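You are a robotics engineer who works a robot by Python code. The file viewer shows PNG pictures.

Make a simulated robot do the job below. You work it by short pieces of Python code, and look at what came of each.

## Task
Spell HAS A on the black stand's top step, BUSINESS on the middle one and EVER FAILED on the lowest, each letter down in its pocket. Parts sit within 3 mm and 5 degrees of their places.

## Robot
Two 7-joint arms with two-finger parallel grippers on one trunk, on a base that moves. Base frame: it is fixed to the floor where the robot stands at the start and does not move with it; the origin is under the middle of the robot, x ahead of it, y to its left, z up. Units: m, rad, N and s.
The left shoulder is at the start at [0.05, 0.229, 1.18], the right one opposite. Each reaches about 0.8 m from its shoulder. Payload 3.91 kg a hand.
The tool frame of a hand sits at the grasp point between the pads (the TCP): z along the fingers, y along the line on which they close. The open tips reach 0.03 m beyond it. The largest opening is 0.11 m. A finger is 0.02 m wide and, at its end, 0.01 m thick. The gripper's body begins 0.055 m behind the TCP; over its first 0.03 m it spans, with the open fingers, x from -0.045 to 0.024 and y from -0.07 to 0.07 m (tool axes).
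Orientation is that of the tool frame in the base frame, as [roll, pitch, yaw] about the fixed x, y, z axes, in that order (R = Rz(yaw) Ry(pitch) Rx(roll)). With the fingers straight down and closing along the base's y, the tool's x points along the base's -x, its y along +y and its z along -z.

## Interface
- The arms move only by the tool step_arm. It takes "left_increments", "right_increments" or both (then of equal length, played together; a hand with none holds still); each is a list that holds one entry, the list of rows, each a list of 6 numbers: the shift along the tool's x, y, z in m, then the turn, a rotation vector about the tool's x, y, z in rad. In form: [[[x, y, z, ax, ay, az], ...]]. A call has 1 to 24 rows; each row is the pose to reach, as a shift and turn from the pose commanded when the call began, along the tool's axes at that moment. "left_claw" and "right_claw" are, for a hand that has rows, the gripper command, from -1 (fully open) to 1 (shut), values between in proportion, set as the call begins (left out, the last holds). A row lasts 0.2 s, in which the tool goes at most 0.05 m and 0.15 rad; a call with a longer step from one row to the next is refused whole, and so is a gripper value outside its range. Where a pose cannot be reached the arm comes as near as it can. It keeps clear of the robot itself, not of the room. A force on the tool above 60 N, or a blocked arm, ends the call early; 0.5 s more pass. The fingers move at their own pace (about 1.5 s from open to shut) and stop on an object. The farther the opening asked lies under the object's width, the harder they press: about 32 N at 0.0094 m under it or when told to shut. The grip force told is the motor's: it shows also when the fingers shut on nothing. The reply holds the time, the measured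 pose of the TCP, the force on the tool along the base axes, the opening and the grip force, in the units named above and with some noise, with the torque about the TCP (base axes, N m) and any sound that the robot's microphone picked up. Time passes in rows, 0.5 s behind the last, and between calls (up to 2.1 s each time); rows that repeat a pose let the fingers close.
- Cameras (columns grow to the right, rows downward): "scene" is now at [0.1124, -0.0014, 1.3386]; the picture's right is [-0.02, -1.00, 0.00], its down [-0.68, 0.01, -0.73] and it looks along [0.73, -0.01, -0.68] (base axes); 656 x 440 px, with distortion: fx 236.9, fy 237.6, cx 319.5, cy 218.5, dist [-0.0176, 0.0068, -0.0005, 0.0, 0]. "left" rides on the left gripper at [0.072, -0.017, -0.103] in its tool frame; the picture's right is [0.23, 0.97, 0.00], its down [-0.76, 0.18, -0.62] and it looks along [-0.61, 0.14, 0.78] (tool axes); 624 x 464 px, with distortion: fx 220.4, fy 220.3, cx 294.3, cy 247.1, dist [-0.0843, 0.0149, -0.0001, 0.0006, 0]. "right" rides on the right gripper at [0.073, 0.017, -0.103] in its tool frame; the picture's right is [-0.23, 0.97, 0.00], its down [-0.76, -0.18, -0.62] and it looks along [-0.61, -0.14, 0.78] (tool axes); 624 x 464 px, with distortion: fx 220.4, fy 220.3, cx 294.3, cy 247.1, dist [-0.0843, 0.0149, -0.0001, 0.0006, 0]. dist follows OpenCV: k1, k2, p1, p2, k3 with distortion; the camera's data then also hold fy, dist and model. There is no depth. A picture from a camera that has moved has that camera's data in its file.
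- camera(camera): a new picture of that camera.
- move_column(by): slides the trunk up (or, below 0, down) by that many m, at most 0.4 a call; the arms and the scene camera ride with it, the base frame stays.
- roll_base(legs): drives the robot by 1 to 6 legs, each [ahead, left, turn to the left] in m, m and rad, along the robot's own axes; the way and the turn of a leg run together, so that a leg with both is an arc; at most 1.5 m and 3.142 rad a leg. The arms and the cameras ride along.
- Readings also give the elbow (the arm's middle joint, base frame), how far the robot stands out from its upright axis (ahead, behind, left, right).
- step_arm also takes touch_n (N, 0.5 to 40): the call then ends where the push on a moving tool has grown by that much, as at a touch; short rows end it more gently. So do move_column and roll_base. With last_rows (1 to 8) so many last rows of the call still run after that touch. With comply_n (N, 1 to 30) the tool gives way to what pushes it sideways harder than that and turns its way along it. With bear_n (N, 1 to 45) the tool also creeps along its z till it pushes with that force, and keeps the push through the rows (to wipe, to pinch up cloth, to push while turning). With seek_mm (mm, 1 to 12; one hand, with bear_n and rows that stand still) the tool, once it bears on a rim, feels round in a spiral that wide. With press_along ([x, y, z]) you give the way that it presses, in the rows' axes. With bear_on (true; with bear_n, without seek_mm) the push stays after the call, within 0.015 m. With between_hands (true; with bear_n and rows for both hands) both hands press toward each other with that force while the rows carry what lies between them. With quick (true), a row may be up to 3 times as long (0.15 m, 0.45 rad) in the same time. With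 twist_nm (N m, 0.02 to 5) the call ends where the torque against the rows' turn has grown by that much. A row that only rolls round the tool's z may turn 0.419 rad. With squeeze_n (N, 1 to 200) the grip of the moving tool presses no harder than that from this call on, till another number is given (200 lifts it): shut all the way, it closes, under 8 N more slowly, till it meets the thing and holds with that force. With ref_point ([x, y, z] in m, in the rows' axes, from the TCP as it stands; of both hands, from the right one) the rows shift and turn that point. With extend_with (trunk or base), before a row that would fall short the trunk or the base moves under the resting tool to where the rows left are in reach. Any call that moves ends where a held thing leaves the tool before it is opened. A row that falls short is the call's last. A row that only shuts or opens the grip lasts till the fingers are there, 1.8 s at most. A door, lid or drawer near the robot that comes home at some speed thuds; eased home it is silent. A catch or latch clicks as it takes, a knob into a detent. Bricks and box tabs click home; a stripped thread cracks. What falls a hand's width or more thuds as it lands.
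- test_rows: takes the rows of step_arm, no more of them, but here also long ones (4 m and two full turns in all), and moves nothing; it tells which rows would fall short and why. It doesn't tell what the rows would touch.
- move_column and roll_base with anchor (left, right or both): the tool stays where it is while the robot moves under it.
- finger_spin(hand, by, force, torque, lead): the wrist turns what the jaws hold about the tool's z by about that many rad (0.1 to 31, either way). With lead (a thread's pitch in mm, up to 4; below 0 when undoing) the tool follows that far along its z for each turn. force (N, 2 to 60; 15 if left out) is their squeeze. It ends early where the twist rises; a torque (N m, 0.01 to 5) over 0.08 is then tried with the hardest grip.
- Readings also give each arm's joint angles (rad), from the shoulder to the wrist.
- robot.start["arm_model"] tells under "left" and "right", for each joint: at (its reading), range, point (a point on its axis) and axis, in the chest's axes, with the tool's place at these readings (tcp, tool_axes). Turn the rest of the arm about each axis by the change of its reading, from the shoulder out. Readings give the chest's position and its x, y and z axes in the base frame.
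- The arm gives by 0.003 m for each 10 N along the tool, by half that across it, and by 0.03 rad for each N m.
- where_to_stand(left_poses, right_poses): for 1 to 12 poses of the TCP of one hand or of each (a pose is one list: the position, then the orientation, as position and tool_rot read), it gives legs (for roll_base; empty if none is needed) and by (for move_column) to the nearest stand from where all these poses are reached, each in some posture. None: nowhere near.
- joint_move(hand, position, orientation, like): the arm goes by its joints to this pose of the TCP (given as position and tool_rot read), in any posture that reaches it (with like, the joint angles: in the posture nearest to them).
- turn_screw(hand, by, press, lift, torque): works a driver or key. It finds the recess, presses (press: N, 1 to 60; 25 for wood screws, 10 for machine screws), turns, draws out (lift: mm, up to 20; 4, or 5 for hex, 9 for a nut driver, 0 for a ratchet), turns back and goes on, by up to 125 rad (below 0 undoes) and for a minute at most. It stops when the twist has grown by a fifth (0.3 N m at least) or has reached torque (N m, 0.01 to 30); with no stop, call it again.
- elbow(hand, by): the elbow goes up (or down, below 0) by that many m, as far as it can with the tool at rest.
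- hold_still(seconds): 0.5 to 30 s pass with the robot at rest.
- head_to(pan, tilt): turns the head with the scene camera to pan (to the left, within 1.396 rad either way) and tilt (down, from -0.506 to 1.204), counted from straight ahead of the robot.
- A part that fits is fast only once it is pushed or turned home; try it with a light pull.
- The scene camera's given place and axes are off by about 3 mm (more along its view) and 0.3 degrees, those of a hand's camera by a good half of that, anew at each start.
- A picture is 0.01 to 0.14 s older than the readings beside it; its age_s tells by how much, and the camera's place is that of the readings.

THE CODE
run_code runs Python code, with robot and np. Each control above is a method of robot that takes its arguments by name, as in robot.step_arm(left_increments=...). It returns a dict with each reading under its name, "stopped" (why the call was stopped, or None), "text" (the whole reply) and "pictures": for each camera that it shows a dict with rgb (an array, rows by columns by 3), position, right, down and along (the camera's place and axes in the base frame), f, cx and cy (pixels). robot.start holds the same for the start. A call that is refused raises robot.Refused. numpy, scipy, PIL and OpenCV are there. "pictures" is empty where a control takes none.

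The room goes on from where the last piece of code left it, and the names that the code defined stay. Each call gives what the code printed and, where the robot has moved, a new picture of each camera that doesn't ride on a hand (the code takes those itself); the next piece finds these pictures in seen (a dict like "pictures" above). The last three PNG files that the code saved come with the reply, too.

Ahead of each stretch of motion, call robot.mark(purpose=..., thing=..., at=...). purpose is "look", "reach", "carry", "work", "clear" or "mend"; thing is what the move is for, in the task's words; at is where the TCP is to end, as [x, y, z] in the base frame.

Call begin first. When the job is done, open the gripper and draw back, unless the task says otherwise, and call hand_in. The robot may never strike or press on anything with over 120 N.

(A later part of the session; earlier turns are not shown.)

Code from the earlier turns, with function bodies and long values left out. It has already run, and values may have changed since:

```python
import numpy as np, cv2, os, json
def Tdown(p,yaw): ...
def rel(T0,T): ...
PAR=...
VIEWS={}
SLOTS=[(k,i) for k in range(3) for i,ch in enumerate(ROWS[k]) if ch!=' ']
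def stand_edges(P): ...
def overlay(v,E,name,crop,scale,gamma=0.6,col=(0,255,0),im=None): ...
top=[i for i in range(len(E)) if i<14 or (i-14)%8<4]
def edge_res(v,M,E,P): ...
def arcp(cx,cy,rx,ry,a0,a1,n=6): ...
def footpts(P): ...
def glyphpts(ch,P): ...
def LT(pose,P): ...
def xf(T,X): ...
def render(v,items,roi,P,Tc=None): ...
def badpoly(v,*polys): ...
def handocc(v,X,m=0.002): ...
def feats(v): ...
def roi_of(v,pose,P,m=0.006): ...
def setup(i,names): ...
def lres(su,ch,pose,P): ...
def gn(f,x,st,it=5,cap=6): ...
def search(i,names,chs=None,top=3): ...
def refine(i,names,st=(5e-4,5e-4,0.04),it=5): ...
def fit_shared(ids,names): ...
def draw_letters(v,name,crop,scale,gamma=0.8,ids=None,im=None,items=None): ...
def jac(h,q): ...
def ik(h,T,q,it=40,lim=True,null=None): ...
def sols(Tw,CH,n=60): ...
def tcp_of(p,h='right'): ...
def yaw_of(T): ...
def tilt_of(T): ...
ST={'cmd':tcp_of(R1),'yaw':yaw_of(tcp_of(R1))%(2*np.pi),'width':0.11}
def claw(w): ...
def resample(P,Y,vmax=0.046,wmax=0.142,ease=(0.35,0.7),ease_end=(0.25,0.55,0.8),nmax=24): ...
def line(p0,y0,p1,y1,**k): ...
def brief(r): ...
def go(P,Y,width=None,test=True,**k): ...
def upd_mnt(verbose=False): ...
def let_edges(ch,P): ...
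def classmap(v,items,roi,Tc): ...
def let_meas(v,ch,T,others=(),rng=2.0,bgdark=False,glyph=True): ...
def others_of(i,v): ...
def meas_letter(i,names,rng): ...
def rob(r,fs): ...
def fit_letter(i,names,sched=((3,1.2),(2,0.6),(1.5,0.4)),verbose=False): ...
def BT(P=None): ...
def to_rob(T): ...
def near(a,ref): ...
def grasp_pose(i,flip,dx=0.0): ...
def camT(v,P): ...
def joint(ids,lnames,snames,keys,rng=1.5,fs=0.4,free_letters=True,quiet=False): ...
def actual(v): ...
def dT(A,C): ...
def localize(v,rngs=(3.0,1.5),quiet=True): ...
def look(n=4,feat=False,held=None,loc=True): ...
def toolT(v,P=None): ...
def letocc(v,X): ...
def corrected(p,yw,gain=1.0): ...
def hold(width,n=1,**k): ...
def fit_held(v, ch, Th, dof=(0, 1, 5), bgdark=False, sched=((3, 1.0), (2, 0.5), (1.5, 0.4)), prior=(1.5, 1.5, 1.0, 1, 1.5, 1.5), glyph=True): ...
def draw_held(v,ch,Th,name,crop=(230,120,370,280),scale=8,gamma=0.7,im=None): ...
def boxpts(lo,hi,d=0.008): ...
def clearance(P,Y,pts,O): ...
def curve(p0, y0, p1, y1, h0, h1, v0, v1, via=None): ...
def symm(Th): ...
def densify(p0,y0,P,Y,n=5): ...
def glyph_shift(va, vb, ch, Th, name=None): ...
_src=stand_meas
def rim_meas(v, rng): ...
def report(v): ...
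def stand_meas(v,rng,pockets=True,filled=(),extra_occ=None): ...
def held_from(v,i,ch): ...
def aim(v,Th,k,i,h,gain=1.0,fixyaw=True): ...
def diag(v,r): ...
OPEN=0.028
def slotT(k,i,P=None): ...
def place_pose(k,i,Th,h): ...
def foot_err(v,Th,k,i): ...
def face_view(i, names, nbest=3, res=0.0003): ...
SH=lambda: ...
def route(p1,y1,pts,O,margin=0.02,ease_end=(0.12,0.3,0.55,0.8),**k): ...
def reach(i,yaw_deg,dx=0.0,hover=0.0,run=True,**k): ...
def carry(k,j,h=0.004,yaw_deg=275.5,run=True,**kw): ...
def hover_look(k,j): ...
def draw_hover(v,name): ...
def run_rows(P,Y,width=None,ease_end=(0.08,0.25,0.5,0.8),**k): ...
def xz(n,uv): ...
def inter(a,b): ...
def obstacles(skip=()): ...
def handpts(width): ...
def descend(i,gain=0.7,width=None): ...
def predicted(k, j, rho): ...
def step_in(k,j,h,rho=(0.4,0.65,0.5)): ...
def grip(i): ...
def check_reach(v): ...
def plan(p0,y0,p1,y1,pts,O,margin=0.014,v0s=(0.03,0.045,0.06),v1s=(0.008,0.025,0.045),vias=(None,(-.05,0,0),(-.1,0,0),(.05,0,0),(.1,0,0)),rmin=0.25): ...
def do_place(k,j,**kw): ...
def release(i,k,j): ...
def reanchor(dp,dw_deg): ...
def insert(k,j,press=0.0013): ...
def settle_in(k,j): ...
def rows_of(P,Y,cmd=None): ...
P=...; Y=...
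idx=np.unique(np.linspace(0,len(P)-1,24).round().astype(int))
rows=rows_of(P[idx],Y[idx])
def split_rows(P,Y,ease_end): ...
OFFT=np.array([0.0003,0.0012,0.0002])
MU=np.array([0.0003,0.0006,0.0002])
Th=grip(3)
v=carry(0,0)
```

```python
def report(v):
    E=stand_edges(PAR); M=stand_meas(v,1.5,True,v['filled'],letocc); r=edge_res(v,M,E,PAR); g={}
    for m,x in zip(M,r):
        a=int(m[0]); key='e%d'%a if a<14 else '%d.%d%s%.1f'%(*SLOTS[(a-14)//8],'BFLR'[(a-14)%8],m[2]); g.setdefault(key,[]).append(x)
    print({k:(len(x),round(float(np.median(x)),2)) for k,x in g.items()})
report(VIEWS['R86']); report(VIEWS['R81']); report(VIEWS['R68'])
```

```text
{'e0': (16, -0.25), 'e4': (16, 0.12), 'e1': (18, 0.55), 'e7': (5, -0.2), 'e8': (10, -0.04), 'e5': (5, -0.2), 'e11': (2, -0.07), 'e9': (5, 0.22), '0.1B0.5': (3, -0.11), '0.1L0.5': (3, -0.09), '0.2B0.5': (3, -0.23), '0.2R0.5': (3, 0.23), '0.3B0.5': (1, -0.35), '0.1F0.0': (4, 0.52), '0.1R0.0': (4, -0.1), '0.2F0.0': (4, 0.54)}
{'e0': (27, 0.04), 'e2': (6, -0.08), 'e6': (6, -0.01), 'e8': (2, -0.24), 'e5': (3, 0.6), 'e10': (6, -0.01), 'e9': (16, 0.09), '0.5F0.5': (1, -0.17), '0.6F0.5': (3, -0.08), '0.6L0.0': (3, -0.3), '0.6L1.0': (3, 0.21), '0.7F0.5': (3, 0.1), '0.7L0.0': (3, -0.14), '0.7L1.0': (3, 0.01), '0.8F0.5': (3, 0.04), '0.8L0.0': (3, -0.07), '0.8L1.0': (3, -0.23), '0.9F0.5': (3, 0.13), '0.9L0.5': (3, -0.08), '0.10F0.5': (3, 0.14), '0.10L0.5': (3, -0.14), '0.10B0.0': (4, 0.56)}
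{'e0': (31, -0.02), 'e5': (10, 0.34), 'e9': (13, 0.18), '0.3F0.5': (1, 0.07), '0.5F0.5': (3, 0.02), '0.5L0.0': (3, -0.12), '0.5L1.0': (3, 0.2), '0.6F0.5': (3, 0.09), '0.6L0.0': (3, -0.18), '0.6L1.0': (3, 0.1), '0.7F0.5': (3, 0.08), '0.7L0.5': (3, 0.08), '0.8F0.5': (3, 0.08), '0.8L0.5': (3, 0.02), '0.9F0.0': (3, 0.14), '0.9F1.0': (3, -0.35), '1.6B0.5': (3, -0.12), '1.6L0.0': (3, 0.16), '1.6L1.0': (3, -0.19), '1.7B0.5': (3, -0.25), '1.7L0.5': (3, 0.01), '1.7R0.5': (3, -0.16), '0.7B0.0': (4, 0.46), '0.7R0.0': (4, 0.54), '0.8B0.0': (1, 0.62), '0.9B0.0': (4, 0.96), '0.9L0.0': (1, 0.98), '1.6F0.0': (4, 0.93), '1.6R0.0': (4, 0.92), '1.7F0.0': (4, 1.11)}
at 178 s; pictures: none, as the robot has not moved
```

```python
def stand_meas(v,rng,pockets=True,filled=(),extra_occ=None):
    M=_src(v,rng,pockets,filled,extra_occ)
    if v['cam']=='right' and 'placed' in v:
        sel=(M[:,0]==1)|(M[:,0]==5); M[sel,4:6]+=0.4*M[sel,6:8]
        if pockets:
            Q=rim_meas(v,rng); Q[:,4:6]+=0.55*Q[:,6:8]; M=np.vstack([M,Q])
    return M
v=VIEWS['R86']; localize(v,(1.5,1.5),quiet=False); v['e']=foot_err(v,Th,0,0); ST['act']=actual(v); report(v)
assert settle_in(0,0)
```

```text
med stand 0.155 (102) letters 0.000 (0)
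med stand 0.172 (104) letters 0.000 (0)
foot vs pocket mm [-0.65 -1.18  3.09] deg [-0.21 -0.46  0.22]
{'e0': (16, -0.15), 'e4': (16, 0.06), 'e1': (18, 0.21), 'e7': (5, -0.32), 'e8': (10, -0.0), 'e5': (5, -0.56), 'e11': (2, -0.15), 'e9': (5, 0.21), '0.1B0.5': (3, -0.2), '0.1L0.5': (3, -0.32), '0.2B0.5': (3, -0.28), '0.2R0.5': (3, 0.65), '0.3B0.5': (1, -0.47), '0.1F0.0': (4, 0.08), '0.1R0.0': (4, -0.34), '0.2F0.0': (4, 0.08), '0.3L0.0': (3, 0.45)}
t 178.6 stop None pos [0.5163, 0.3493, 0.8875] F [-0.4, -0.4, 0.2] M [0.01, -0.01, 0.02] w 0.0117 g 31.8 
  q [1.3, 0.216, -1.353, 0.808, 1.276, -1.503, -0.059] elb [0.511, 0.0492, 1.1036] chest [0.0959, -0.1099, 1.18]
  >> right joints allow a turn about the tool's z of: [3.142, -2.967]
med stand 0.155 (110) letters 0.000 (0)
R87 tcp [517.3 350.5 884.8] yaw 275.83 act-cmd [-0.07  0.97 -0.62] [-0.09  0.19  0.24] V [-0.3  0.1  1.5  0.4  1.4 -1. ]
R87 act [-0.07  0.97 -0.62] [-0.09  0.19  0.24] | cam [-0.32  0.05  0.5 ] | read [-1.03 -0.22  2.03] | fk [-2.54 -0.39 -0.88]
glyph shift px [-0.15  0.59] corr 0.84
foot vs pocket mm [0.1  0.14 1.24] deg [-0.2  -0.45  0.24]
t 180.0 stop None pos [0.5166, 0.3496, 0.8737] F [0.5, 0.4, 0.6] M [0.07, -0.02, 0.01] w 0.0117 g 32.0 
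  q [1.281, 0.208, -1.353, 0.787, 1.265, -1.482, -0.068] elb [0.5096, 0.0517, 1.0958] chest [0.0959, -0.11, 1.1801]
  >> right joints allow a turn about the tool's z of: [3.142, -2.967]
med stand 0.148 (103) letters 0.000 (0)
R88 tcp [517.1 350.5 872.6] yaw 275.84 act-cmd [0.11 0.82 0.08] [-0.19  0.17  0.26] V [-0.7 -0.2 -0.1  0.6  0.3  0.1]
R88 act [0.11 0.82 0.08] [-0.19  0.17  0.26] | cam [-0.47  1.18  0.17] | read [-0.37 -0.07  1.2 ] | fk [-1.43 -1.07 -0.16]
glyph shift px [-0.13  0.8 ] corr 0.83
foot vs pocket mm [  0.19  -0.02 -11.03] deg [-0.19 -0.55  0.26]
IN
at 180 s; pictures: scene
```

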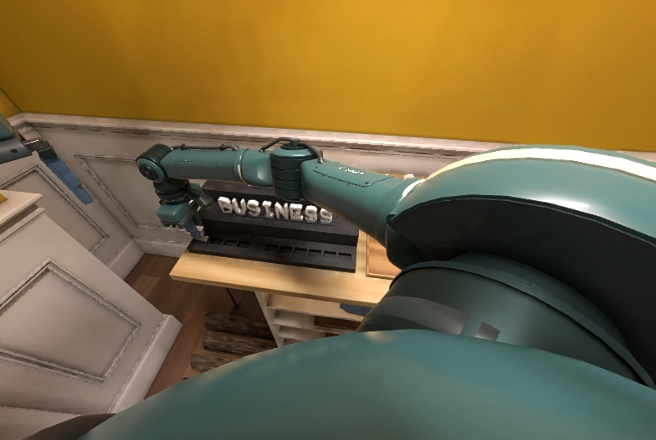

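```python
v=release(3,0,0)
v=reach(14,241); check_reach(v); Th=grip(14)
do_place(0,1)
```

```text
t 181.0 stop None pos [0.5166, 0.3496, 0.8737] F [0.2, 0.2, 0.1] M [0.02, -0.01, 0.01] w 0.0277 g 0.1 
  q [1.281, 0.208, -1.354, 0.787, 1.265, -1.482, -0.068] elb [0.5096, 0.0517, 1.0958] chest [0.0959, -0.11, 1.18]
  >> right joints allow a turn about the tool's z of: [3.142, -2.967]
med stand 0.127 (97) letters 0.000 (0)
R89 tcp [517.1 350.4 872.5] yaw 275.85 act-cmd [0.1  0.76 0.02] [-0.2   0.13  0.26] V [-0.6 -0.2 -0.2  0.4  0.1  0.1]
plan (0.03, 0.02, 0.045, 0.012, (-0.1, 0, 0)) len 1.022 ends [7.3 7. ] zmax 0.926
rows 26 turn -35 min clear 14.1 mm to 3; overall 7.0 to 14 reach 0.275..0.579
split [23, 4] [ 0.7399 -0.5485  0.914 ] 240.74982815589996
t 186.0 stop None pos [0.7404, -0.5486, 0.9152] F [0.0, 0.0, 0.1] M [0.02, 0.01, 0.02] w 0.0277 g 0.0 
  q [1.381, 2.157, -1.946, 0.925, 1.998, -1.225, -1.354] elb [0.4723, -0.451, 1.1993] chest [0.096, -0.1092, 1.1783]
  >> right joints allow a turn about the tool's z of: [4.538, -1.571]
med stand 0.038 (20) letters 0.245 (294)
R90 tcp [ 740.8 -548.5  915.2] yaw 240.97 act-cmd [0.88 0.01 1.28] [0.23 0.06 0.22] V [-0.8  0.5  0.5 -1.5  0.9  1.1]
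t 187.0 stop None pos [0.7396, -0.5496, 0.8708] F [0.5, 0.4, 0.0] M [-0.01, 0.01, -0.01] w 0.0277 g 0.1 
  q [1.52, 2.121, -2.114, 0.871, 1.991, -1.154, -1.37] elb [0.4792, -0.4461, 1.1726] chest [0.0959, -0.1091, 1.1783]
  >> right joints allow a turn about the tool's z of: [4.538, -1.571]
med stand 0.081 (13) letters 0.253 (299)
R91 tcp [ 740.  -548.2  870.3] yaw 240.89 act-cmd [0.08 0.33 1.32] [ 0.01 -0.03  0.14] V [-0.2  1.1 -0.5 -0.7 -1.1  3.4]
R91 act [0.08 0.33 1.32] [ 0.01 -0.03  0.14] | cam [-0.59  0.12  0.21] | read [-0.32 -1.12  1.83] | fk [-1.82 -1.39  3.36]
letter in tool [-0.85  0.9  64.12]
held [-0.94  0.83 64.12] yaw 0.21 d [ 0.09 -0.07 -0.07] sd [0.18 0.1  0.57] n 21 45 med 0.19
t 187.8 stop None pos [0.7396, -0.5496, 0.8708] F [0.0, -0.1, -0.3] M [-0.02, 0.0, 0.02] w 0.0114 g 31.7 
  q [1.52, 2.121, -2.114, 0.873, 1.993, -1.154, -1.365] elb [0.4792, -0.4461, 1.1726] chest [0.0959, -0.1091, 1.1783]
  >> right joints allow a turn about the tool's z of: [4.538, -1.571]
med stand 0.037 (17) letters 0.235 (226)
R92 tcp [ 740.1 -548.3  870.7] yaw 240.59 act-cmd [0.22 0.22 1.74] [-0.05 -0.02 -0.16] V [-1.4  0.6  0.9 -1.7 -0.8  1.4]
moved by the pads: -0.45 mm
held [-1.04  0.65 64.54] yaw 0.03 d [-0.11 -0.   -0.03] sd [0.17 0.07 0.24] n 17 2 med 0.10
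plan (0.03, 0.065, 0.015, 0.05, (-0.05, 0, 0)) len 0.979 ends [83.6  3.8] zmax 0.962
rows 25 turn 35 min clear 19.5 mm to 3; overall 4.2 to step0 reach 0.285..0.571
split [23, 2] [0.5206 0.3076 0.9028] 275.515966794415
t 193.0 stop None pos [0.5196, 0.3072, 0.9013] F [0.4, 0.1, -0.3] M [0.01, 0.01, 0.02] w 0.0114 g 31.6 
  q [1.208, 0.387, -1.187, 1.147, 1.166, -1.642, 0.056] elb [0.5445, 0.0066, 1.0766] chest [0.0964, -0.1094, 1.1762]
  >> right joints allow a turn about the tool's z of: [3.665, -2.967]
med stand 0.171 (88) letters 0.000 (0)
R93 tcp [520.2 307.  900.8] yaw 275.46 act-cmd [-0.49 -0.57 -1.98] [-0.07 -0.05 -0.05] V [-1.3  1.6  0.2 -0.1  1.3 -1.4]
t 193.6 stop None pos [0.5195, 0.306, 0.8869] F [-1.1, -0.1, -0.7] M [0.0, -0.02, 0.01] w 0.0114 g 31.3 
  q [1.192, 0.387, -1.215, 1.131, 1.169, -1.6, 0.051] elb [0.5427, 0.002, 1.0747] chest [0.097, -0.1092, 1.1788]
  >> right joints allow a turn about the tool's z of: [3.665, -2.967]
med stand 0.142 (86) letters 0.000 (0)
R94 tcp [520.4 306.3 886.4] yaw 275.48 act-cmd [-0.28 -1.34 -1.35] [-0.09  0.04 -0.04] V [-1.4  0.3  0.4  0.7  1.2 -1.2]
R94 act [-0.28 -1.34 -1.35] [-0.09  0.04 -0.04] | cam [-1.63 -1.63 -1.17] | read [-1.14 -1.59 -0.89] | fk [-2.03 -2.44  0.23]
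glyph shift px [-0.11  0.65] corr 0.80
foot vs pocket mm [ 1.97 -0.81  2.44] deg [-0.04 -0.05 -0.04]
t 194.2 stop None pos [0.5208, 0.3075, 0.8873] F [-0.7, -0.7, -0.1] M [0.03, 0.0, 0.01] w 0.0114 g 32.5 
  q [1.194, 0.379, -1.215, 1.114, 1.168, -1.597, 0.044] elb [0.5453, 0.0093, 1.0774] chest [0.0969, -0.1092, 1.1788]
  >> right joints allow a turn about the tool's z of: [3.665, -2.967]
med stand 0.154 (85) letters 0.000 (0)
R95 tcp [521.2 308.5 885.4] yaw 275.34 act-cmd [ 0.28 -0.54 -0.73] [-0.12  0.07 -0.17] V [-0.2  0.9  1.2 -0.2  2.3 -1.5]
R95 act [ 0.28 -0.54 -0.73] [-0.12  0.07 -0.17] | cam [ 0.18 -1.97 -0.36] | read [-0.17 -1.55  1.13] | fk [-1.56 -1.76  1.1 ]
glyph shift px [-0.1   0.72] corr 0.78
foot vs pocket mm [-0.16  0.25  1.45] deg [-0.08 -0.08 -0.17]
t 195.5 stop None pos [0.52, 0.3069, 0.8749] F [0.6, -1.3, 0.1] M [0.0, -0.05, -0.01] w 0.0114 g 32.3 
  q [1.176, 0.37, -1.22, 1.096, 1.155, -1.574, 0.037] elb [0.5402, 0.0079, 1.0715] chest [0.0969, -0.1093, 1.1788]
  >> right joints allow a turn about the tool's z of: [3.665, -2.967]
med stand 0.146 (82) letters 0.000 (0)
R96 tcp [520.6 308.8 873.4] yaw 275.46 act-cmd [-0.06  0.19  0.42] [-0.16 -0.   -0.06] V [-0.6 -0.2  1.4  0.4  1.4 -1.2]
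R96 act [-0.06  0.19  0.42] [-0.16 -0.   -0.06] | cam [-0.6  -0.44  1.66] | read [-0.63 -1.73  1.95] | fk [-1.96 -0.92  1.71]
glyph shift px [-0.58  3.14] corr 0.71
foot vs pocket mm [ -0.47  -0.32 -10.62] deg [-0.01 -0.13 -0.06]
IN
at 196 s; pictures: scene, held.png, a.png
```

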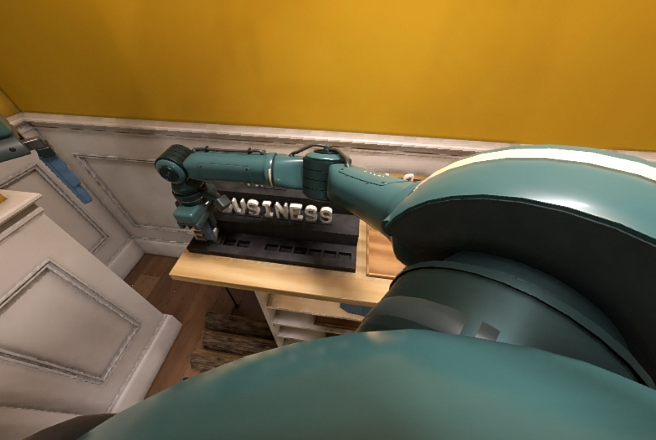

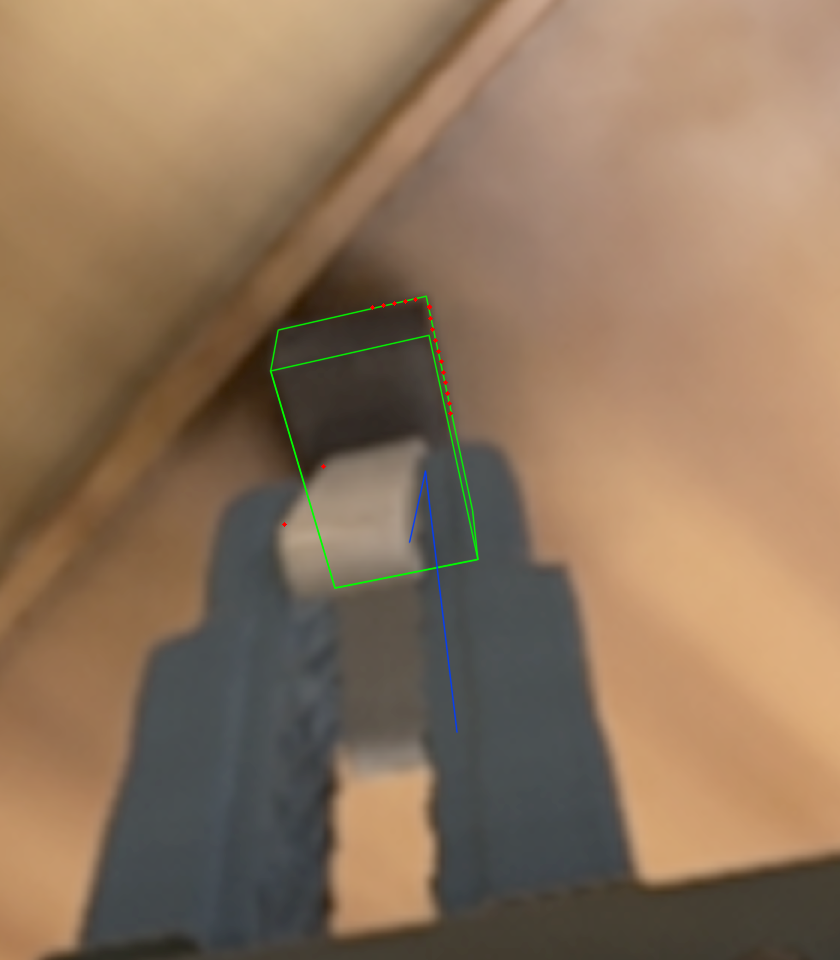

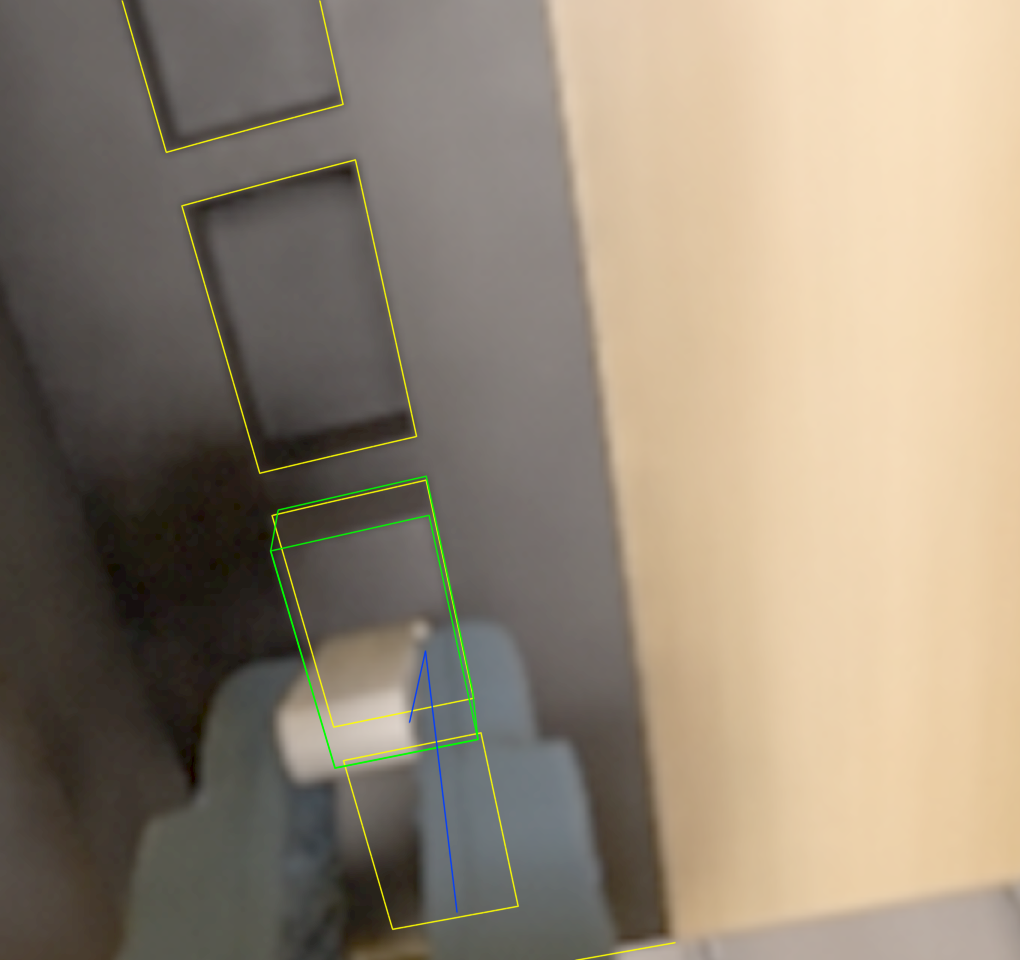

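```python
v=release(14,0,1)
v=reach(8,183,dx=-0.002); check_reach(v); Th=grip(8)
```

```text
t 196.5 stop None pos [0.5196, 0.3077, 0.8719] F [0.3, 0.1, -0.8] M [-0.04, 0.01, 0.03] w 0.0283 g 0.0 
  q [1.175, 0.37, -1.222, 1.096, 1.155, -1.573, 0.037] elb [0.5394, 0.0087, 1.0716] chest [0.0969, -0.1092, 1.1788]
  >> right joints allow a turn about the tool's z of: [3.665, -2.967]
med stand 0.163 (70) letters 0.000 (0)
R97 tcp [520.5 308.7 872.3] yaw 275.42 act-cmd [-0.09  0.12 -0.88] [-0.08  0.03 -0.1 ] V [-0.8  1.   1.5  0.   1.6 -0.7]
plan (0.03, 0.04, 0.045, 0.08, (-0.1, 0, 0)) len 0.662 ends [7.6 6.2] zmax 0.981
rows 18 turn -93 min clear 21.5 mm to 18; overall 6.2 to 8 reach 0.378..0.543
t 200.5 stop None pos [0.802, -0.1215, 0.8681] F [0.9, -0.1, -1.2] M [-0.01, 0.02, -0.01] w 0.0283 g 0.1 
  q [0.679, 1.539, -1.04, 1.351, 1.628, -1.22, 0.785] elb [0.599, -0.3176, 1.1641] chest [0.0972, -0.1089, 1.1767]
  >> right joints allow a turn about the tool's z of: [2.094, -3.665]
med stand 0.085 (4) letters 0.189 (420)
R98 tcp [ 801.4 -120.4  868.7] yaw 182.80 act-cmd [ 0.09  0.36 -0.27] [-0.29  0.23  0.1 ] V [-0.3  0.3  0.6 -0.7 -1.1 -1.1]
R98 act [ 0.09  0.36 -0.27] [-0.29  0.23  0.1 ] | cam [-0.51  0.88 -0.05] | read [ 0.72 -0.73 -0.87] | fk [-0.49 -1.63  1.94]
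letter in tool [ 1.49  1.78 62.53]
held [ 1.43  1.9  62.53] yaw -0.13 d [-0.05 -0.12  0.23] sd [0.1  0.07 0.37] n 39 59 med 0.10
t 201.3 stop None pos [0.8019, -0.1215, 0.868] F [0.5, -0.2, -0.8] M [0.0, 0.03, 0.02] w 0.0113 g 31.6 
  q [0.679, 1.539, -1.04, 1.351, 1.628, -1.22, 0.785] elb [0.5977, -0.3135, 1.1626] chest [0.0972, -0.109, 1.1767]
  >> right joints allow a turn about the tool's z of: [2.094, -3.665]
med stand 0.141 (4) letters 0.173 (320)
R99 tcp [ 801.3 -120.3  868.6] yaw 182.82 act-cmd [ 0.03  0.44 -0.38] [-0.31  0.25  0.12] V [-0.1  0.3  0.6 -0.4 -1.2 -1.5]
moved by the pads: -1.08 mm
held [ 1.34  0.63 62.42] yaw -0.06 d [-0.06  0.02  0.06] sd [0.1  0.06 0.23] n 37 11 med 0.11
at 201 s; pictures: scene, held.png
```

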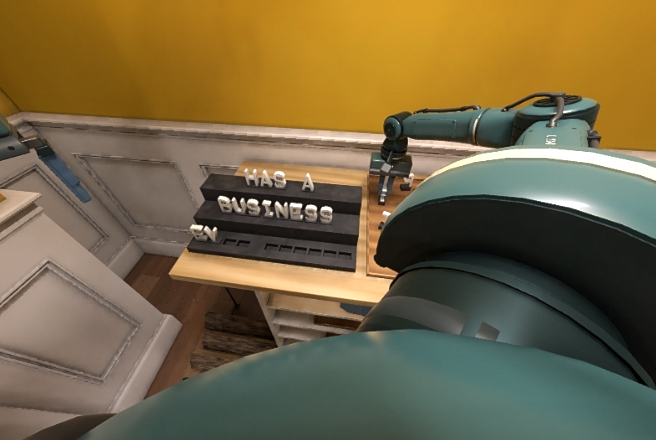

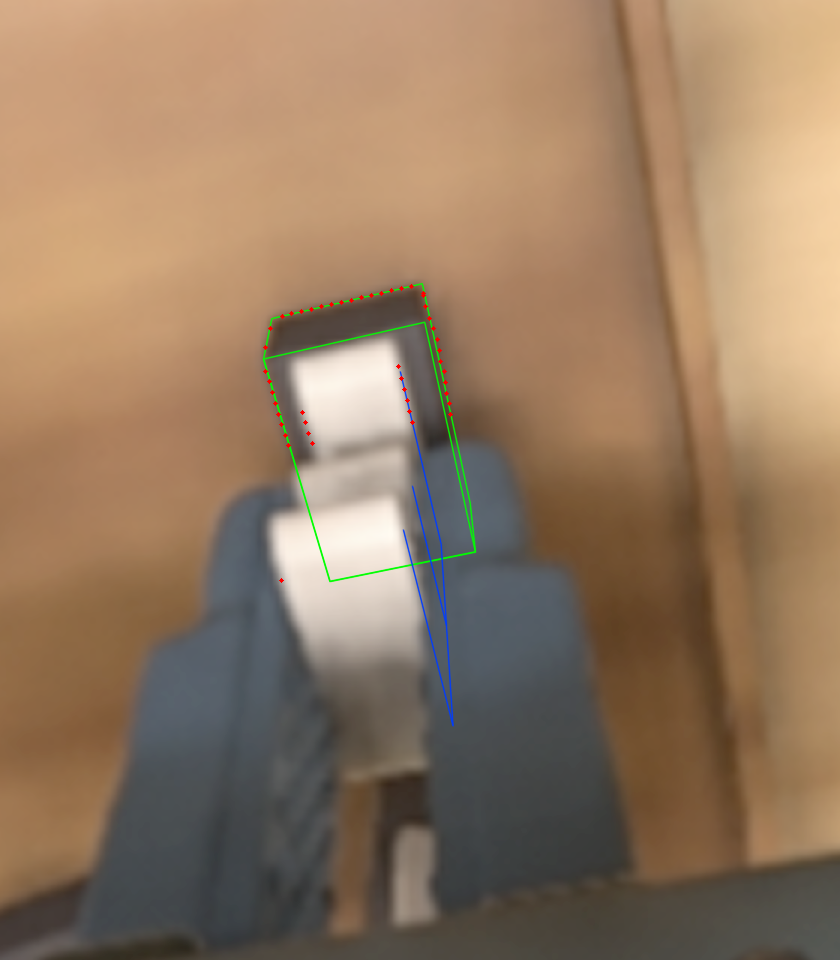

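```python
do_place(0,2)
```

```text
plan (0.045, 0.095, 0.03, 0.08, (-0.05, 0, 0)) len 0.652 ends [42.4  3.7] zmax 1.005
rows 18 turn 93 min clear 22.3 mm to 21; overall 4.2 to step0 reach 0.398..0.508
t 205.2 stop None pos [0.5236, 0.2715, 0.8863] F [-0.9, 0.1, -0.6] M [0.04, -0.01, 0.0] w 0.0113 g 32.0 
  q [1.147, 0.511, -1.201, 1.325, 1.176, -1.616, 0.11] elb [0.5652, -0.029, 1.0667] chest [0.0972, -0.1089, 1.1772]
  >> right joints allow a turn about the tool's z of: [3.316, -3.142]
med stand 0.114 (80) letters 0.000 (0)
R100 tcp [524.6 271.3 885.5] yaw 275.50 act-cmd [ 0.51  0.15 -0.13] [ 0.2  -0.02  0.07] V [-0.2  0.5 -0.1  0.4  1.3 -0.6]
R100 act [ 0.51  0.15 -0.13] [ 0.2  -0.02  0.07] | cam [ 0.39 -0.1  -0.5 ] | read [-0.52  0.35  0.62] | fk [-1.34 -0.64  3.  ]
glyph shift px [0.28 0.14] corr 0.95
foot vs pocket mm [0.25 0.21 3.67] deg [0.04 0.46 0.07]
t 206.4 stop None pos [0.5223, 0.2716, 0.8714] F [-0.4, 0.5, 1.7] M [-0.02, -0.06, 0.02] w 0.0113 g 32.4 
  q [1.14, 0.51, -1.237, 1.307, 1.18, -1.574, 0.11] elb [0.5657, -0.0263, 1.0675] chest [0.096, -0.1088, 1.178]
  >> right joints allow a turn about the tool's z of: [3.665, -3.142]
med stand 0.187 (73) letters 0.000 (0)
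R101 tcp [523.9 271.2 870.9] yaw 275.43 act-cmd [ 0.07 -0.11  0.44] [ 0.16 -0.07  0.01] V [-0.6  0.8  0.6  0.5  2.3 -1.1]
R101 act [ 0.07 -0.11  0.44] [ 0.16 -0.07  0.01] | cam [-0.34 -1.02  0.47] | read [-1.55  0.32  0.92] | fk [-1.04 -1.44  2.55]
glyph shift px [0.25 0.2 ] corr 0.94
foot vs pocket mm [  0.36  -0.46 -10.97] deg [0.09 0.41 0.01]
IN
at 206 s; pictures: scene, a.png
```

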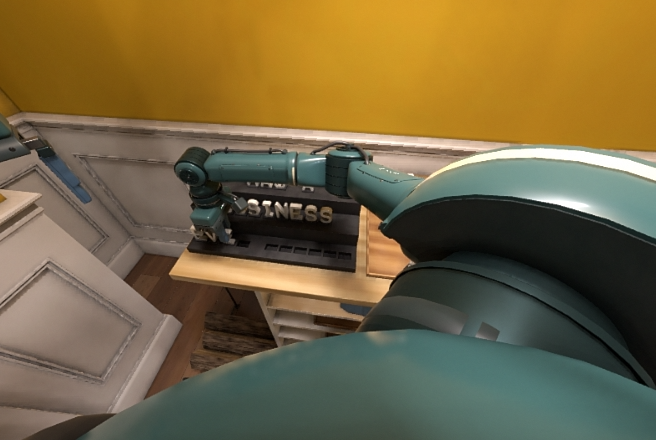

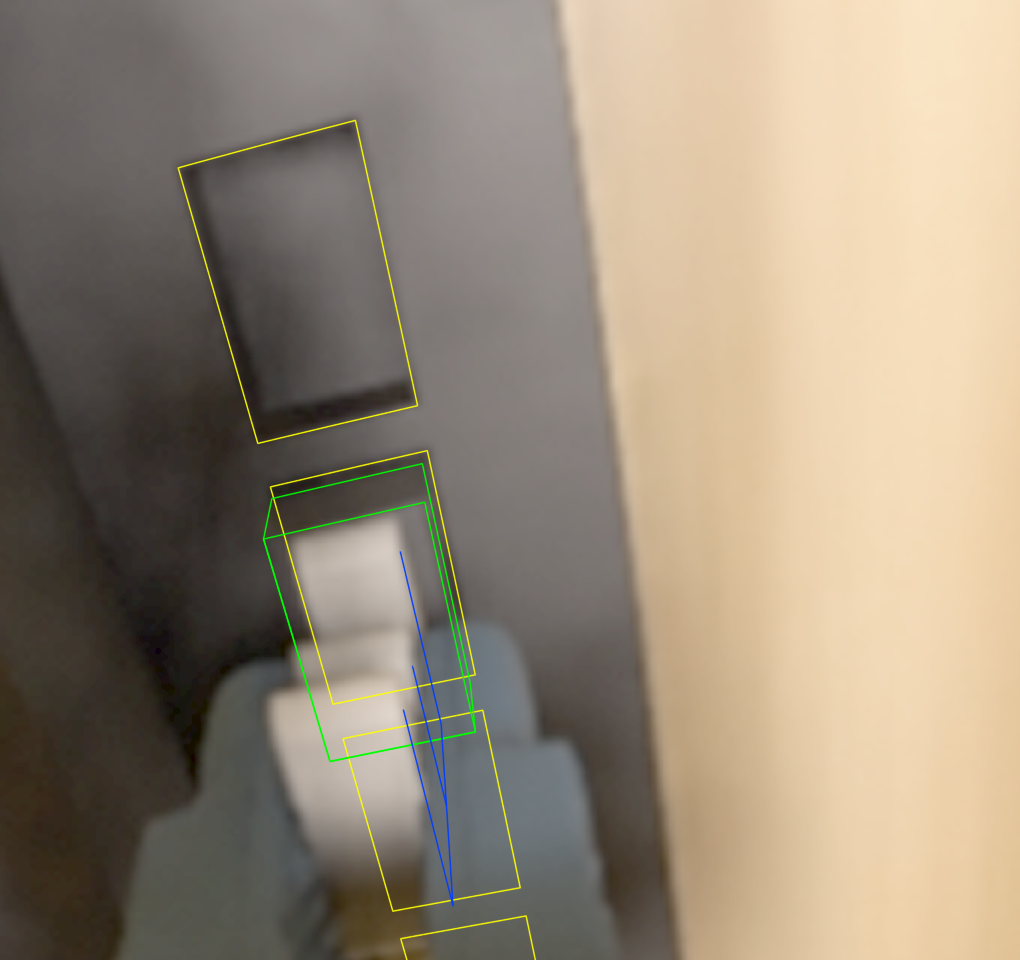

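```python
v=release(8,0,2)
v=reach(22,49,dx=-0.002); check_reach(v); Th=grip(22)
```

```text
t 207.4 stop None pos [0.5232, 0.2707, 0.8705] F [0.0, -0.9, 0.3] M [0.03, -0.02, 0.01] w 0.0276 g 0.0 
  q [1.138, 0.508, -1.237, 1.306, 1.178, -1.573, 0.108] elb [0.5657, -0.0263, 1.0675] chest [0.096, -0.1088, 1.178]
  >> right joints allow a turn about the tool's z of: [3.665, -3.142]
med stand 0.227 (63) letters 0.000 (0)
R102 tcp [523.8 271.2 869.7] yaw 275.42 act-cmd [-0.09 -0.05 -0.98] [ 0.12 -0.15 -0.01] V [-1.1  1.2  1.6  0.3  1.5 -0.3]
plan (0.03, 0.04, 0.045, 0.012, None) len 0.847 ends [7.5 7.9] zmax 0.938
rows 33 turn -226 min clear 20.0 mm to 8; overall 7.5 to 8 reach 0.254..0.511
split [23, 11] [ 0.5783 -0.2976  0.9295] 102.44043036375267
t 212.5 stop None pos [0.5777, -0.2982, 0.9295] F [0.5, -0.2, 0.1] M [-0.02, -0.01, -0.01] w 0.0276 g 0.0 
  q [0.812, 2.464, -1.655, 2.286, 1.691, -0.764, 2.142] elb [0.4161, -0.4328, 1.3349] chest [0.096, -0.1088, 1.1782]
  >> right joints allow a turn about the tool's z of: [0.873, -5.061]
med stand 0.000 (0) letters 0.168 (362)
R103 tcp [ 576.9 -295.8  930.2] yaw 102.19 act-cmd [-1.38  1.73  0.68] [-0.03  0.08 -0.25] V [-0.3 -0.2 -0.4 -0.5  1.5  1.7]
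t 215.0 stop None pos [0.5934, -0.4759, 0.8697] F [0.2, -0.4, -1.0] M [0.02, -0.03, 0.02] w 0.0276 g 0.1 
  q [0.895, 2.393, -2.117, 1.752, 2.185, -0.576, 2.189] elb [0.4244, -0.4471, 1.307] chest [0.0966, -0.109, 1.1774]
  >> right joints allow a turn about the tool's z of: [1.222, -5.411]
med stand 0.000 (0) letters 0.290 (214)
R104 tcp [ 594.5 -474.8  868.5] yaw 48.97 act-cmd [-0.95  1.57 -0.45] [ 0.16  0.15 -0.19] V [-0.6 -0.5 -0.2  0.5 -0.2  1. ]
R104 act [-0.95  1.57 -0.45] [ 0.16  0.15 -0.19] | cam [-1.05  0.76 -0.2 ] | read [-2.04  0.5   0.73] | fk [-1.79 -1.49  1.71]
letter in tool [ 2.52  2.07 62.35]
held [ 2.5   2.16 62.35] yaw -0.72 d [-0.02 -0.09  0.53] sd [0.11 0.08 0.39] n 27 61 med 0.13
t 215.8 stop None pos [0.5934, -0.4758, 0.8698] F [-0.4, -0.3, 0.2] M [0.0, 0.0, 0.01] w 0.0118 g 32.1 
  q [0.894, 2.393, -2.117, 1.754, 2.185, -0.576, 2.189] elb [0.4244, -0.4471, 1.307] chest [0.0965, -0.109, 1.1774]
  >> right joints allow a turn about the tool's z of: [1.222, -5.411]
med stand 0.000 (0) letters 0.395 (123)
R105 tcp [ 594.6 -474.9  868.7] yaw 49.03 act-cmd [-0.79  1.53 -0.28] [ 0.17  0.17 -0.14] V [-0.4 -0.5 -0.4  0.5 -0.1 -0. ]
moved by the pads: -1.30 mm
held [ 2.33  0.6  62.51] yaw -0.07 d [-0.11  0.05  0.07] sd [0.1  0.07 0.23] n 28 18 med 0.16
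at 216 s; pictures: scene, held.png
```

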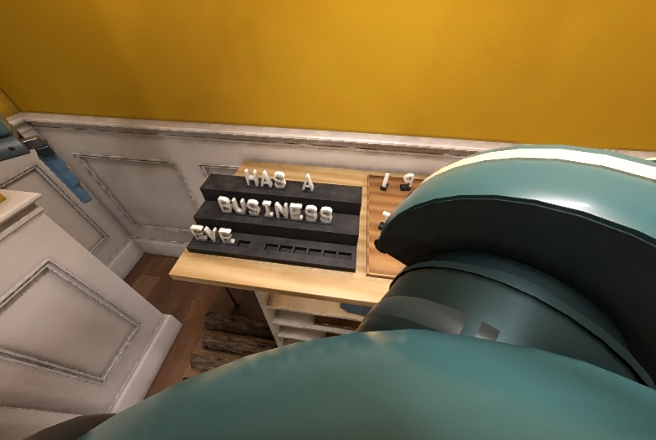

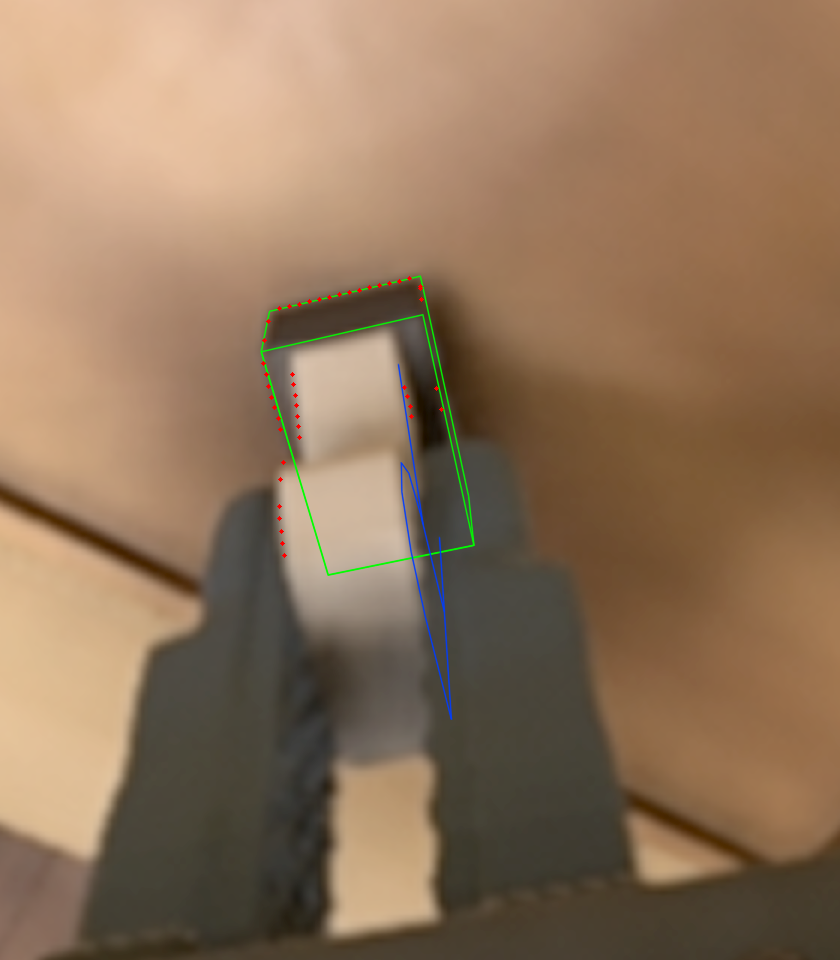

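```python
v=carry(0,3); draw_hover(v,'a.png'); report(v)
```

```text
plan (0.03, 0.065, 0.015, 0.03, None) len 0.797 ends [57.5  3.8] zmax 0.956
rows 33 turn 226 min clear 19.5 mm to 8; overall 4.2 to step0 reach 0.251..0.476
split [23, 10] [0.5433 0.0703 0.9384] 222.96669103203655
Traceback (most recent call last):
  File "code72", line 1, in <module>
    v=carry(0,3); draw_hover(v,'a.png'); report(v)
  File "code38", line 10, in carry
    r=run_rows(P,Y); return hover_look(k,j)
  File "code41", line 15, in run_rows
    if 'every row is in reach' not in t: raise RuntimeError(t)
                                         ^^^^^^^^^^^^^^^^^^^^^
RuntimeError: right hand would fall short: row 21, 22, 23, 24 (row 21: joint 1, 2 at its end (1 is at the shoulder); short by 0.01 m and 0.052 rad; another posture of the arm reaches the last pose; with extend_with the robot looks for a place from which the rows are in reach)
at 216 s; pictures: scene
```

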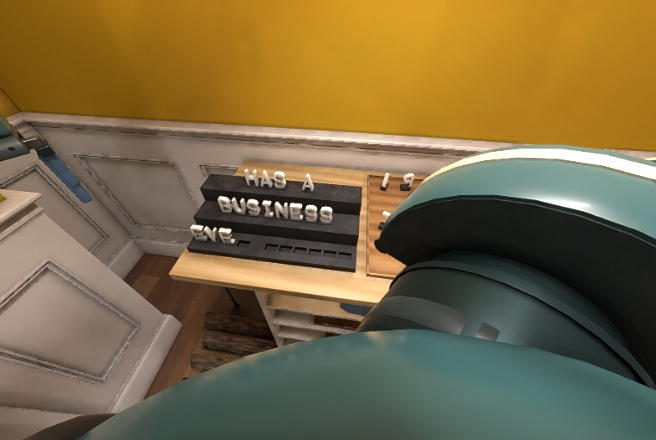

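```python
def dry(P,Y):
    idx=np.unique(np.linspace(0,len(P)-1,24).round().astype(int)); return robot.test_rows(right_increments=[rows_of(P[idx],Y[idx])])['text']
for via in [(0.05,0,0),(0.1,0,0),(0.15,0,0),(0.2,0,0),(0.25,0,0),(0.1,0,0.05),(0.2,0,0.05)]:
    try:
        P,Y=carry(0,3,run=False,vias=(via,))
        print(via,dry(P,Y))
    except Exception as e: print(via,e)
```

```text
plan (0.03, 0.065, 0.03, 0.03, (0.05, 0, 0)) len 0.816 ends [57.5  3.8] zmax 0.959
rows 33 turn 226 min clear 19.9 mm to 13; overall 4.2 to step0 reach 0.285..0.476
(0.05, 0, 0) every row is in reach
plan (0.03, 0.065, 0.015, 0.115, (0.1, 0, 0)) len 0.861 ends [57.5  3.8] zmax 1.002
rows 33 turn 226 min clear 20.7 mm to 8; overall 4.2 to step0 reach 0.323..0.476
(0.1, 0, 0) every row is in reach
plan (0.03, 0.065, 0.05, 0.08, (0.15, 0, 0)) len 0.896 ends [57.5  3.8] zmax 1.003
rows 33 turn 226 min clear 21.1 mm to 13; overall 4.2 to step0 reach 0.355..0.476
(0.15, 0, 0) every row is in reach
plan (0.03, 0.065, 0.05, 0.08, (0.2, 0, 0)) len 0.926 ends [57.5  3.8] zmax 1.003
rows 33 turn 226 min clear 21.0 mm to 6; overall 4.2 to step0 reach 0.376..0.476
(0.2, 0, 0) every row is in reach
plan (0.03, 0.13, 0.05, 0.115, (0.25, 0, 0)) len 1.026 ends [57.5  3.8] zmax 1.045
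rows 33 turn 226 min clear 21.3 mm to 5; overall 4.2 to step0 reach 0.390..0.476
(0.25, 0, 0) right hand would fall short: row 21, 22, 23, 24 (row 21: joint 1, 2 at its end (1 is at the shoulder); short by 0.013 m and 0.052 rad; another posture of the arm reaches the last pose; with extend_with the robot looks for a place from which the rows are in reach)
plan (0.03, 0.02, 0.03, 0.08, (0.1, 0, 0.05)) len 0.845 ends [57.5  3.8] zmax 1.003
rows 33 turn 226 min clear 20.5 mm to 20; overall 4.2 to step0 reach 0.315..0.476
(0.1, 0, 0.05) every row is in reach
plan (0.045, 0.04, 0.015, 0.115, (0.2, 0, 0.05)) len 0.927 ends [57.5  3.8] zmax 1.028
rows 33 turn 226 min clear 21.2 mm to 6; overall 4.2 to step0 reach 0.374..0.476
(0.2, 0, 0.05) every row is in reach
at 216 s; pictures: scene
```

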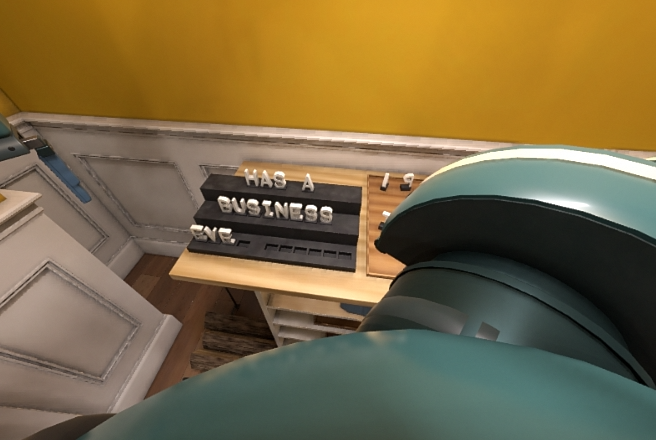

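```python
P,Y=carry(0,3,run=False,vias=((0.1,0,0),))
print(dry(np.vstack([P,P[-1:]-[0,0,0.016]]),np.r_[Y,Y[-1]]))
parts=split_rows(P,Y,(0.08,0.25,0.5,0.8)); print(robot.test_rows(right_increments=[rows_of(*parts[0])])['text'])
v=carry(0,3,vias=((0.1,0,0),)); draw_hover(v,'a.png'); report(v)
```

```text
plan (0.03, 0.065, 0.015, 0.115, (0.1, 0, 0)) len 0.861 ends [57.5  3.8] zmax 1.002
rows 33 turn 226 min clear 20.7 mm to 8; overall 4.2 to step0 reach 0.323..0.476
every row is in reach
every row is in reach
plan (0.03, 0.065, 0.015, 0.115, (0.1, 0, 0)) len 0.861 ends [57.5  3.8] zmax 1.002
rows 33 turn 226 min clear 20.7 mm to 8; overall 4.2 to step0 reach 0.323..0.476
split [24, 10] [0.5739 0.1108 1.0001] 225.43005900824124
t 221.2 stop None pos [0.5741, 0.1116, 1.0009] F [-0.5, -0.4, -0.5] M [0.02, 0.01, 0.0] w 0.0118 g 32.0 
  q [1.066, 1.019, -0.894, 1.895, 1.398, -1.873, 1.009] elb [0.6222, -0.1733, 1.1033] chest [0.0968, -0.1084, 1.1796]
  >> right joints allow a turn about the tool's z of: [1.92, -4.014]
med stand 0.105 (253) letters 0.204 (220)
R106 tcp [ 574.   111.6 1000.9] yaw 225.48 act-cmd [0.03 0.84 0.74] [-0.11  0.04  0.05] V [ 0.1  0.2 -0.4  0.   0.6 -2.2]
t 223.8 stop None pos [0.527, 0.2331, 0.8833] F [1.4, 0.8, -0.1] M [-0.01, -0.05, 0.01] w 0.0118 g 32.0 
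  q [1.145, 0.642, -1.262, 1.491, 1.236, -1.588, 0.168] elb [0.5869, -0.0609, 1.0765] chest [0.0969, -0.1078, 1.1787]
  >> right joints allow a turn about the tool's z of: [3.142, -3.142]
med stand 0.157 (74) letters 0.000 (0)
R107 tcp [527.9 233.3 883.4] yaw 275.58 act-cmd [ 0.19 -0.02 -2.34] [-0.23  0.04  0.17] V [-0.9 -0.7  1.   0.8  2.  -1.4]
R107 act [ 0.19 -0.02 -2.34] [-0.23  0.04  0.17] | cam [-0.45  0.09 -1.02] | read [-0.73 -0.23 -2.47] | fk [-2.06 -1.32 -0.21]
glyph shift px [ 0.02 -0.01] corr 0.91
foot vs pocket mm [ 0.86 -0.23  1.48] deg [-0.07 -0.2   0.17]
{'e0': (25, -0.16), 'e4': (9, -0.26), 'e1': (17, 0.03), 'e8': (10, 0.17), '0.5B0.5': (3, -0.14), '0.5L0.5': (3, -0.05), '0.5R0.5': (3, -0.05), '0.6B0.5': (1, -0.16), '0.5F0.0': (2, 0.54)}
at 224 s; pictures: scene, a.png
```

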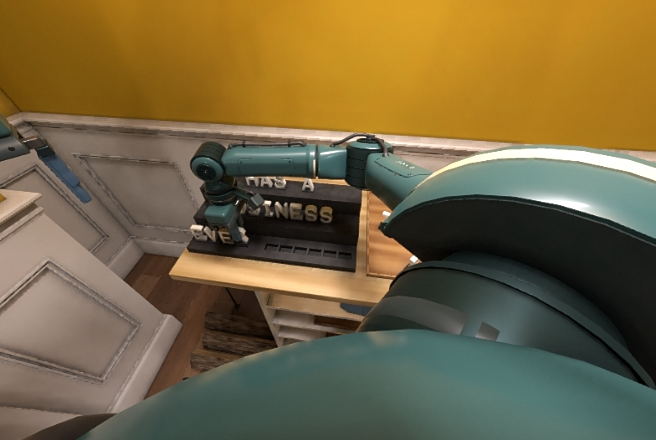

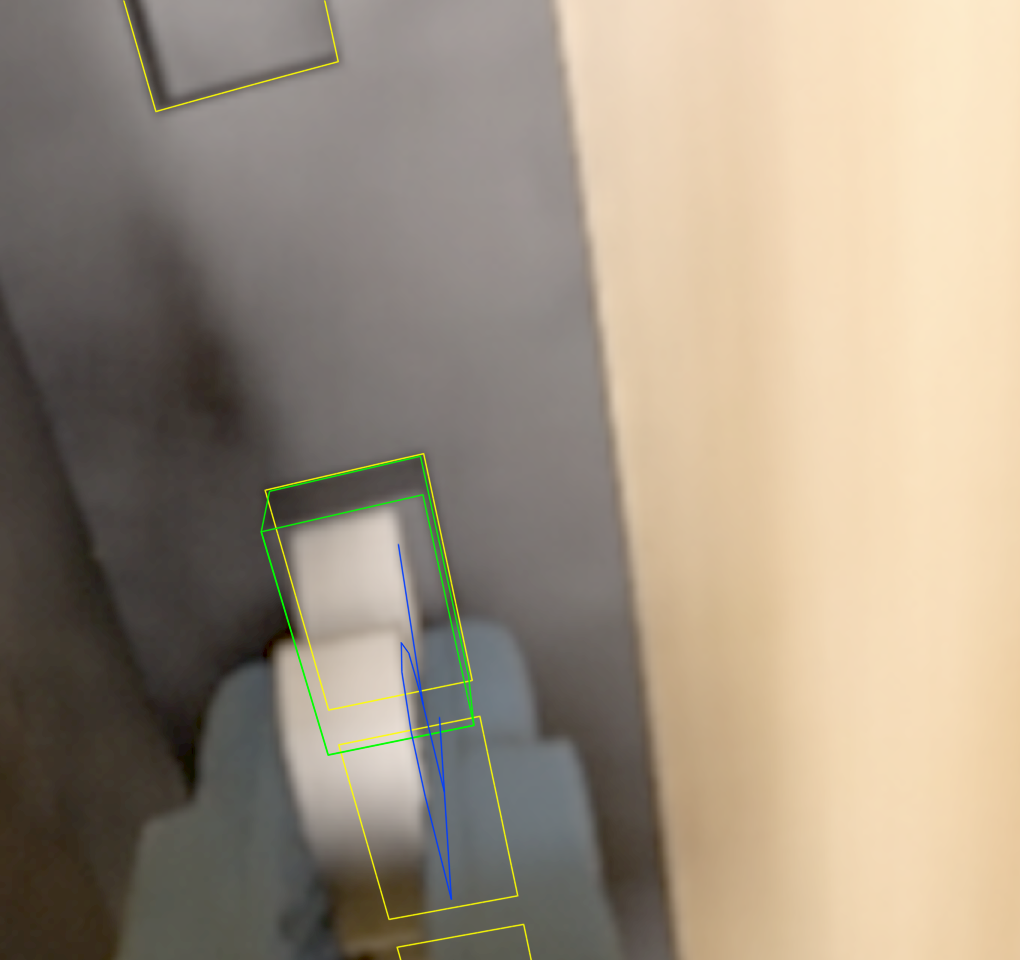

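```python
ok=settle_in(0,3); draw_hover(ST['v'],'a.png')
```

```text
t 224.3 stop None pos [0.5269, 0.2331, 0.8852] F [-0.8, 0.3, 0.4] M [0.0, 0.02, 0.02] w 0.0118 g 32.5 
  q [1.147, 0.639, -1.262, 1.487, 1.236, -1.59, 0.166] elb [0.5869, -0.0609, 1.0765] chest [0.0969, -0.1078, 1.1787]
  >> right joints allow a turn about the tool's z of: [3.142, -3.142]
med stand 0.117 (77) letters 0.000 (0)
R108 tcp [527.9 234.1 883.4] yaw 275.55 act-cmd [ 0.1   0.07 -1.19] [-0.24  0.19  0.13] V [-0.   0.4  0.7 -0.4  1.4 -1.1]
R108 act [ 0.1   0.07 -1.19] [-0.24  0.19  0.13] | cam [ 0.16 -0.72 -0.9 ] | read [-0.92 -0.92  0.57] | fk [-2.04 -1.14  1.5 ]
glyph shift px [ 0.02 -0.  ] corr 0.91
foot vs pocket mm [ 0.07 -0.31  1.48] deg [-0.21 -0.19  0.13]
t 225.7 stop None pos [0.5257, 0.2332, 0.8709] F [-0.1, 0.0, 2.1] M [-0.02, -0.01, -0.05] w 0.0118 g 31.8 
  q [1.127, 0.634, -1.269, 1.473, 1.22, -1.566, 0.159] elb [0.5848, -0.0597, 1.0713] chest [0.0967, -0.108, 1.1788]
  >> right joints allow a turn about the tool's z of: [3.142, -3.142]
med stand 0.160 (67) letters 0.000 (0)
R109 tcp [527.8 233.4 871.3] yaw 275.58 act-cmd [-0.12 -0.64  0.12] [-0.11  0.17  0.17] V [-1.   0.3  1.1  0.2  1.6 -1.3]
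R109 act [-0.12 -0.64  0.12] [-0.11  0.17  0.17] | cam [-0.98 -1.43  0.84] | read [-2.26 -0.8  -0.29] | fk [-2.06 -1.34  2.21]
glyph shift px [-0.04  0.08] corr 0.90
foot vs pocket mm [  0.65  -0.42 -10.65] deg [-0.18 -0.07  0.17]
IN
at 226 s; pictures: scene, a.png
```

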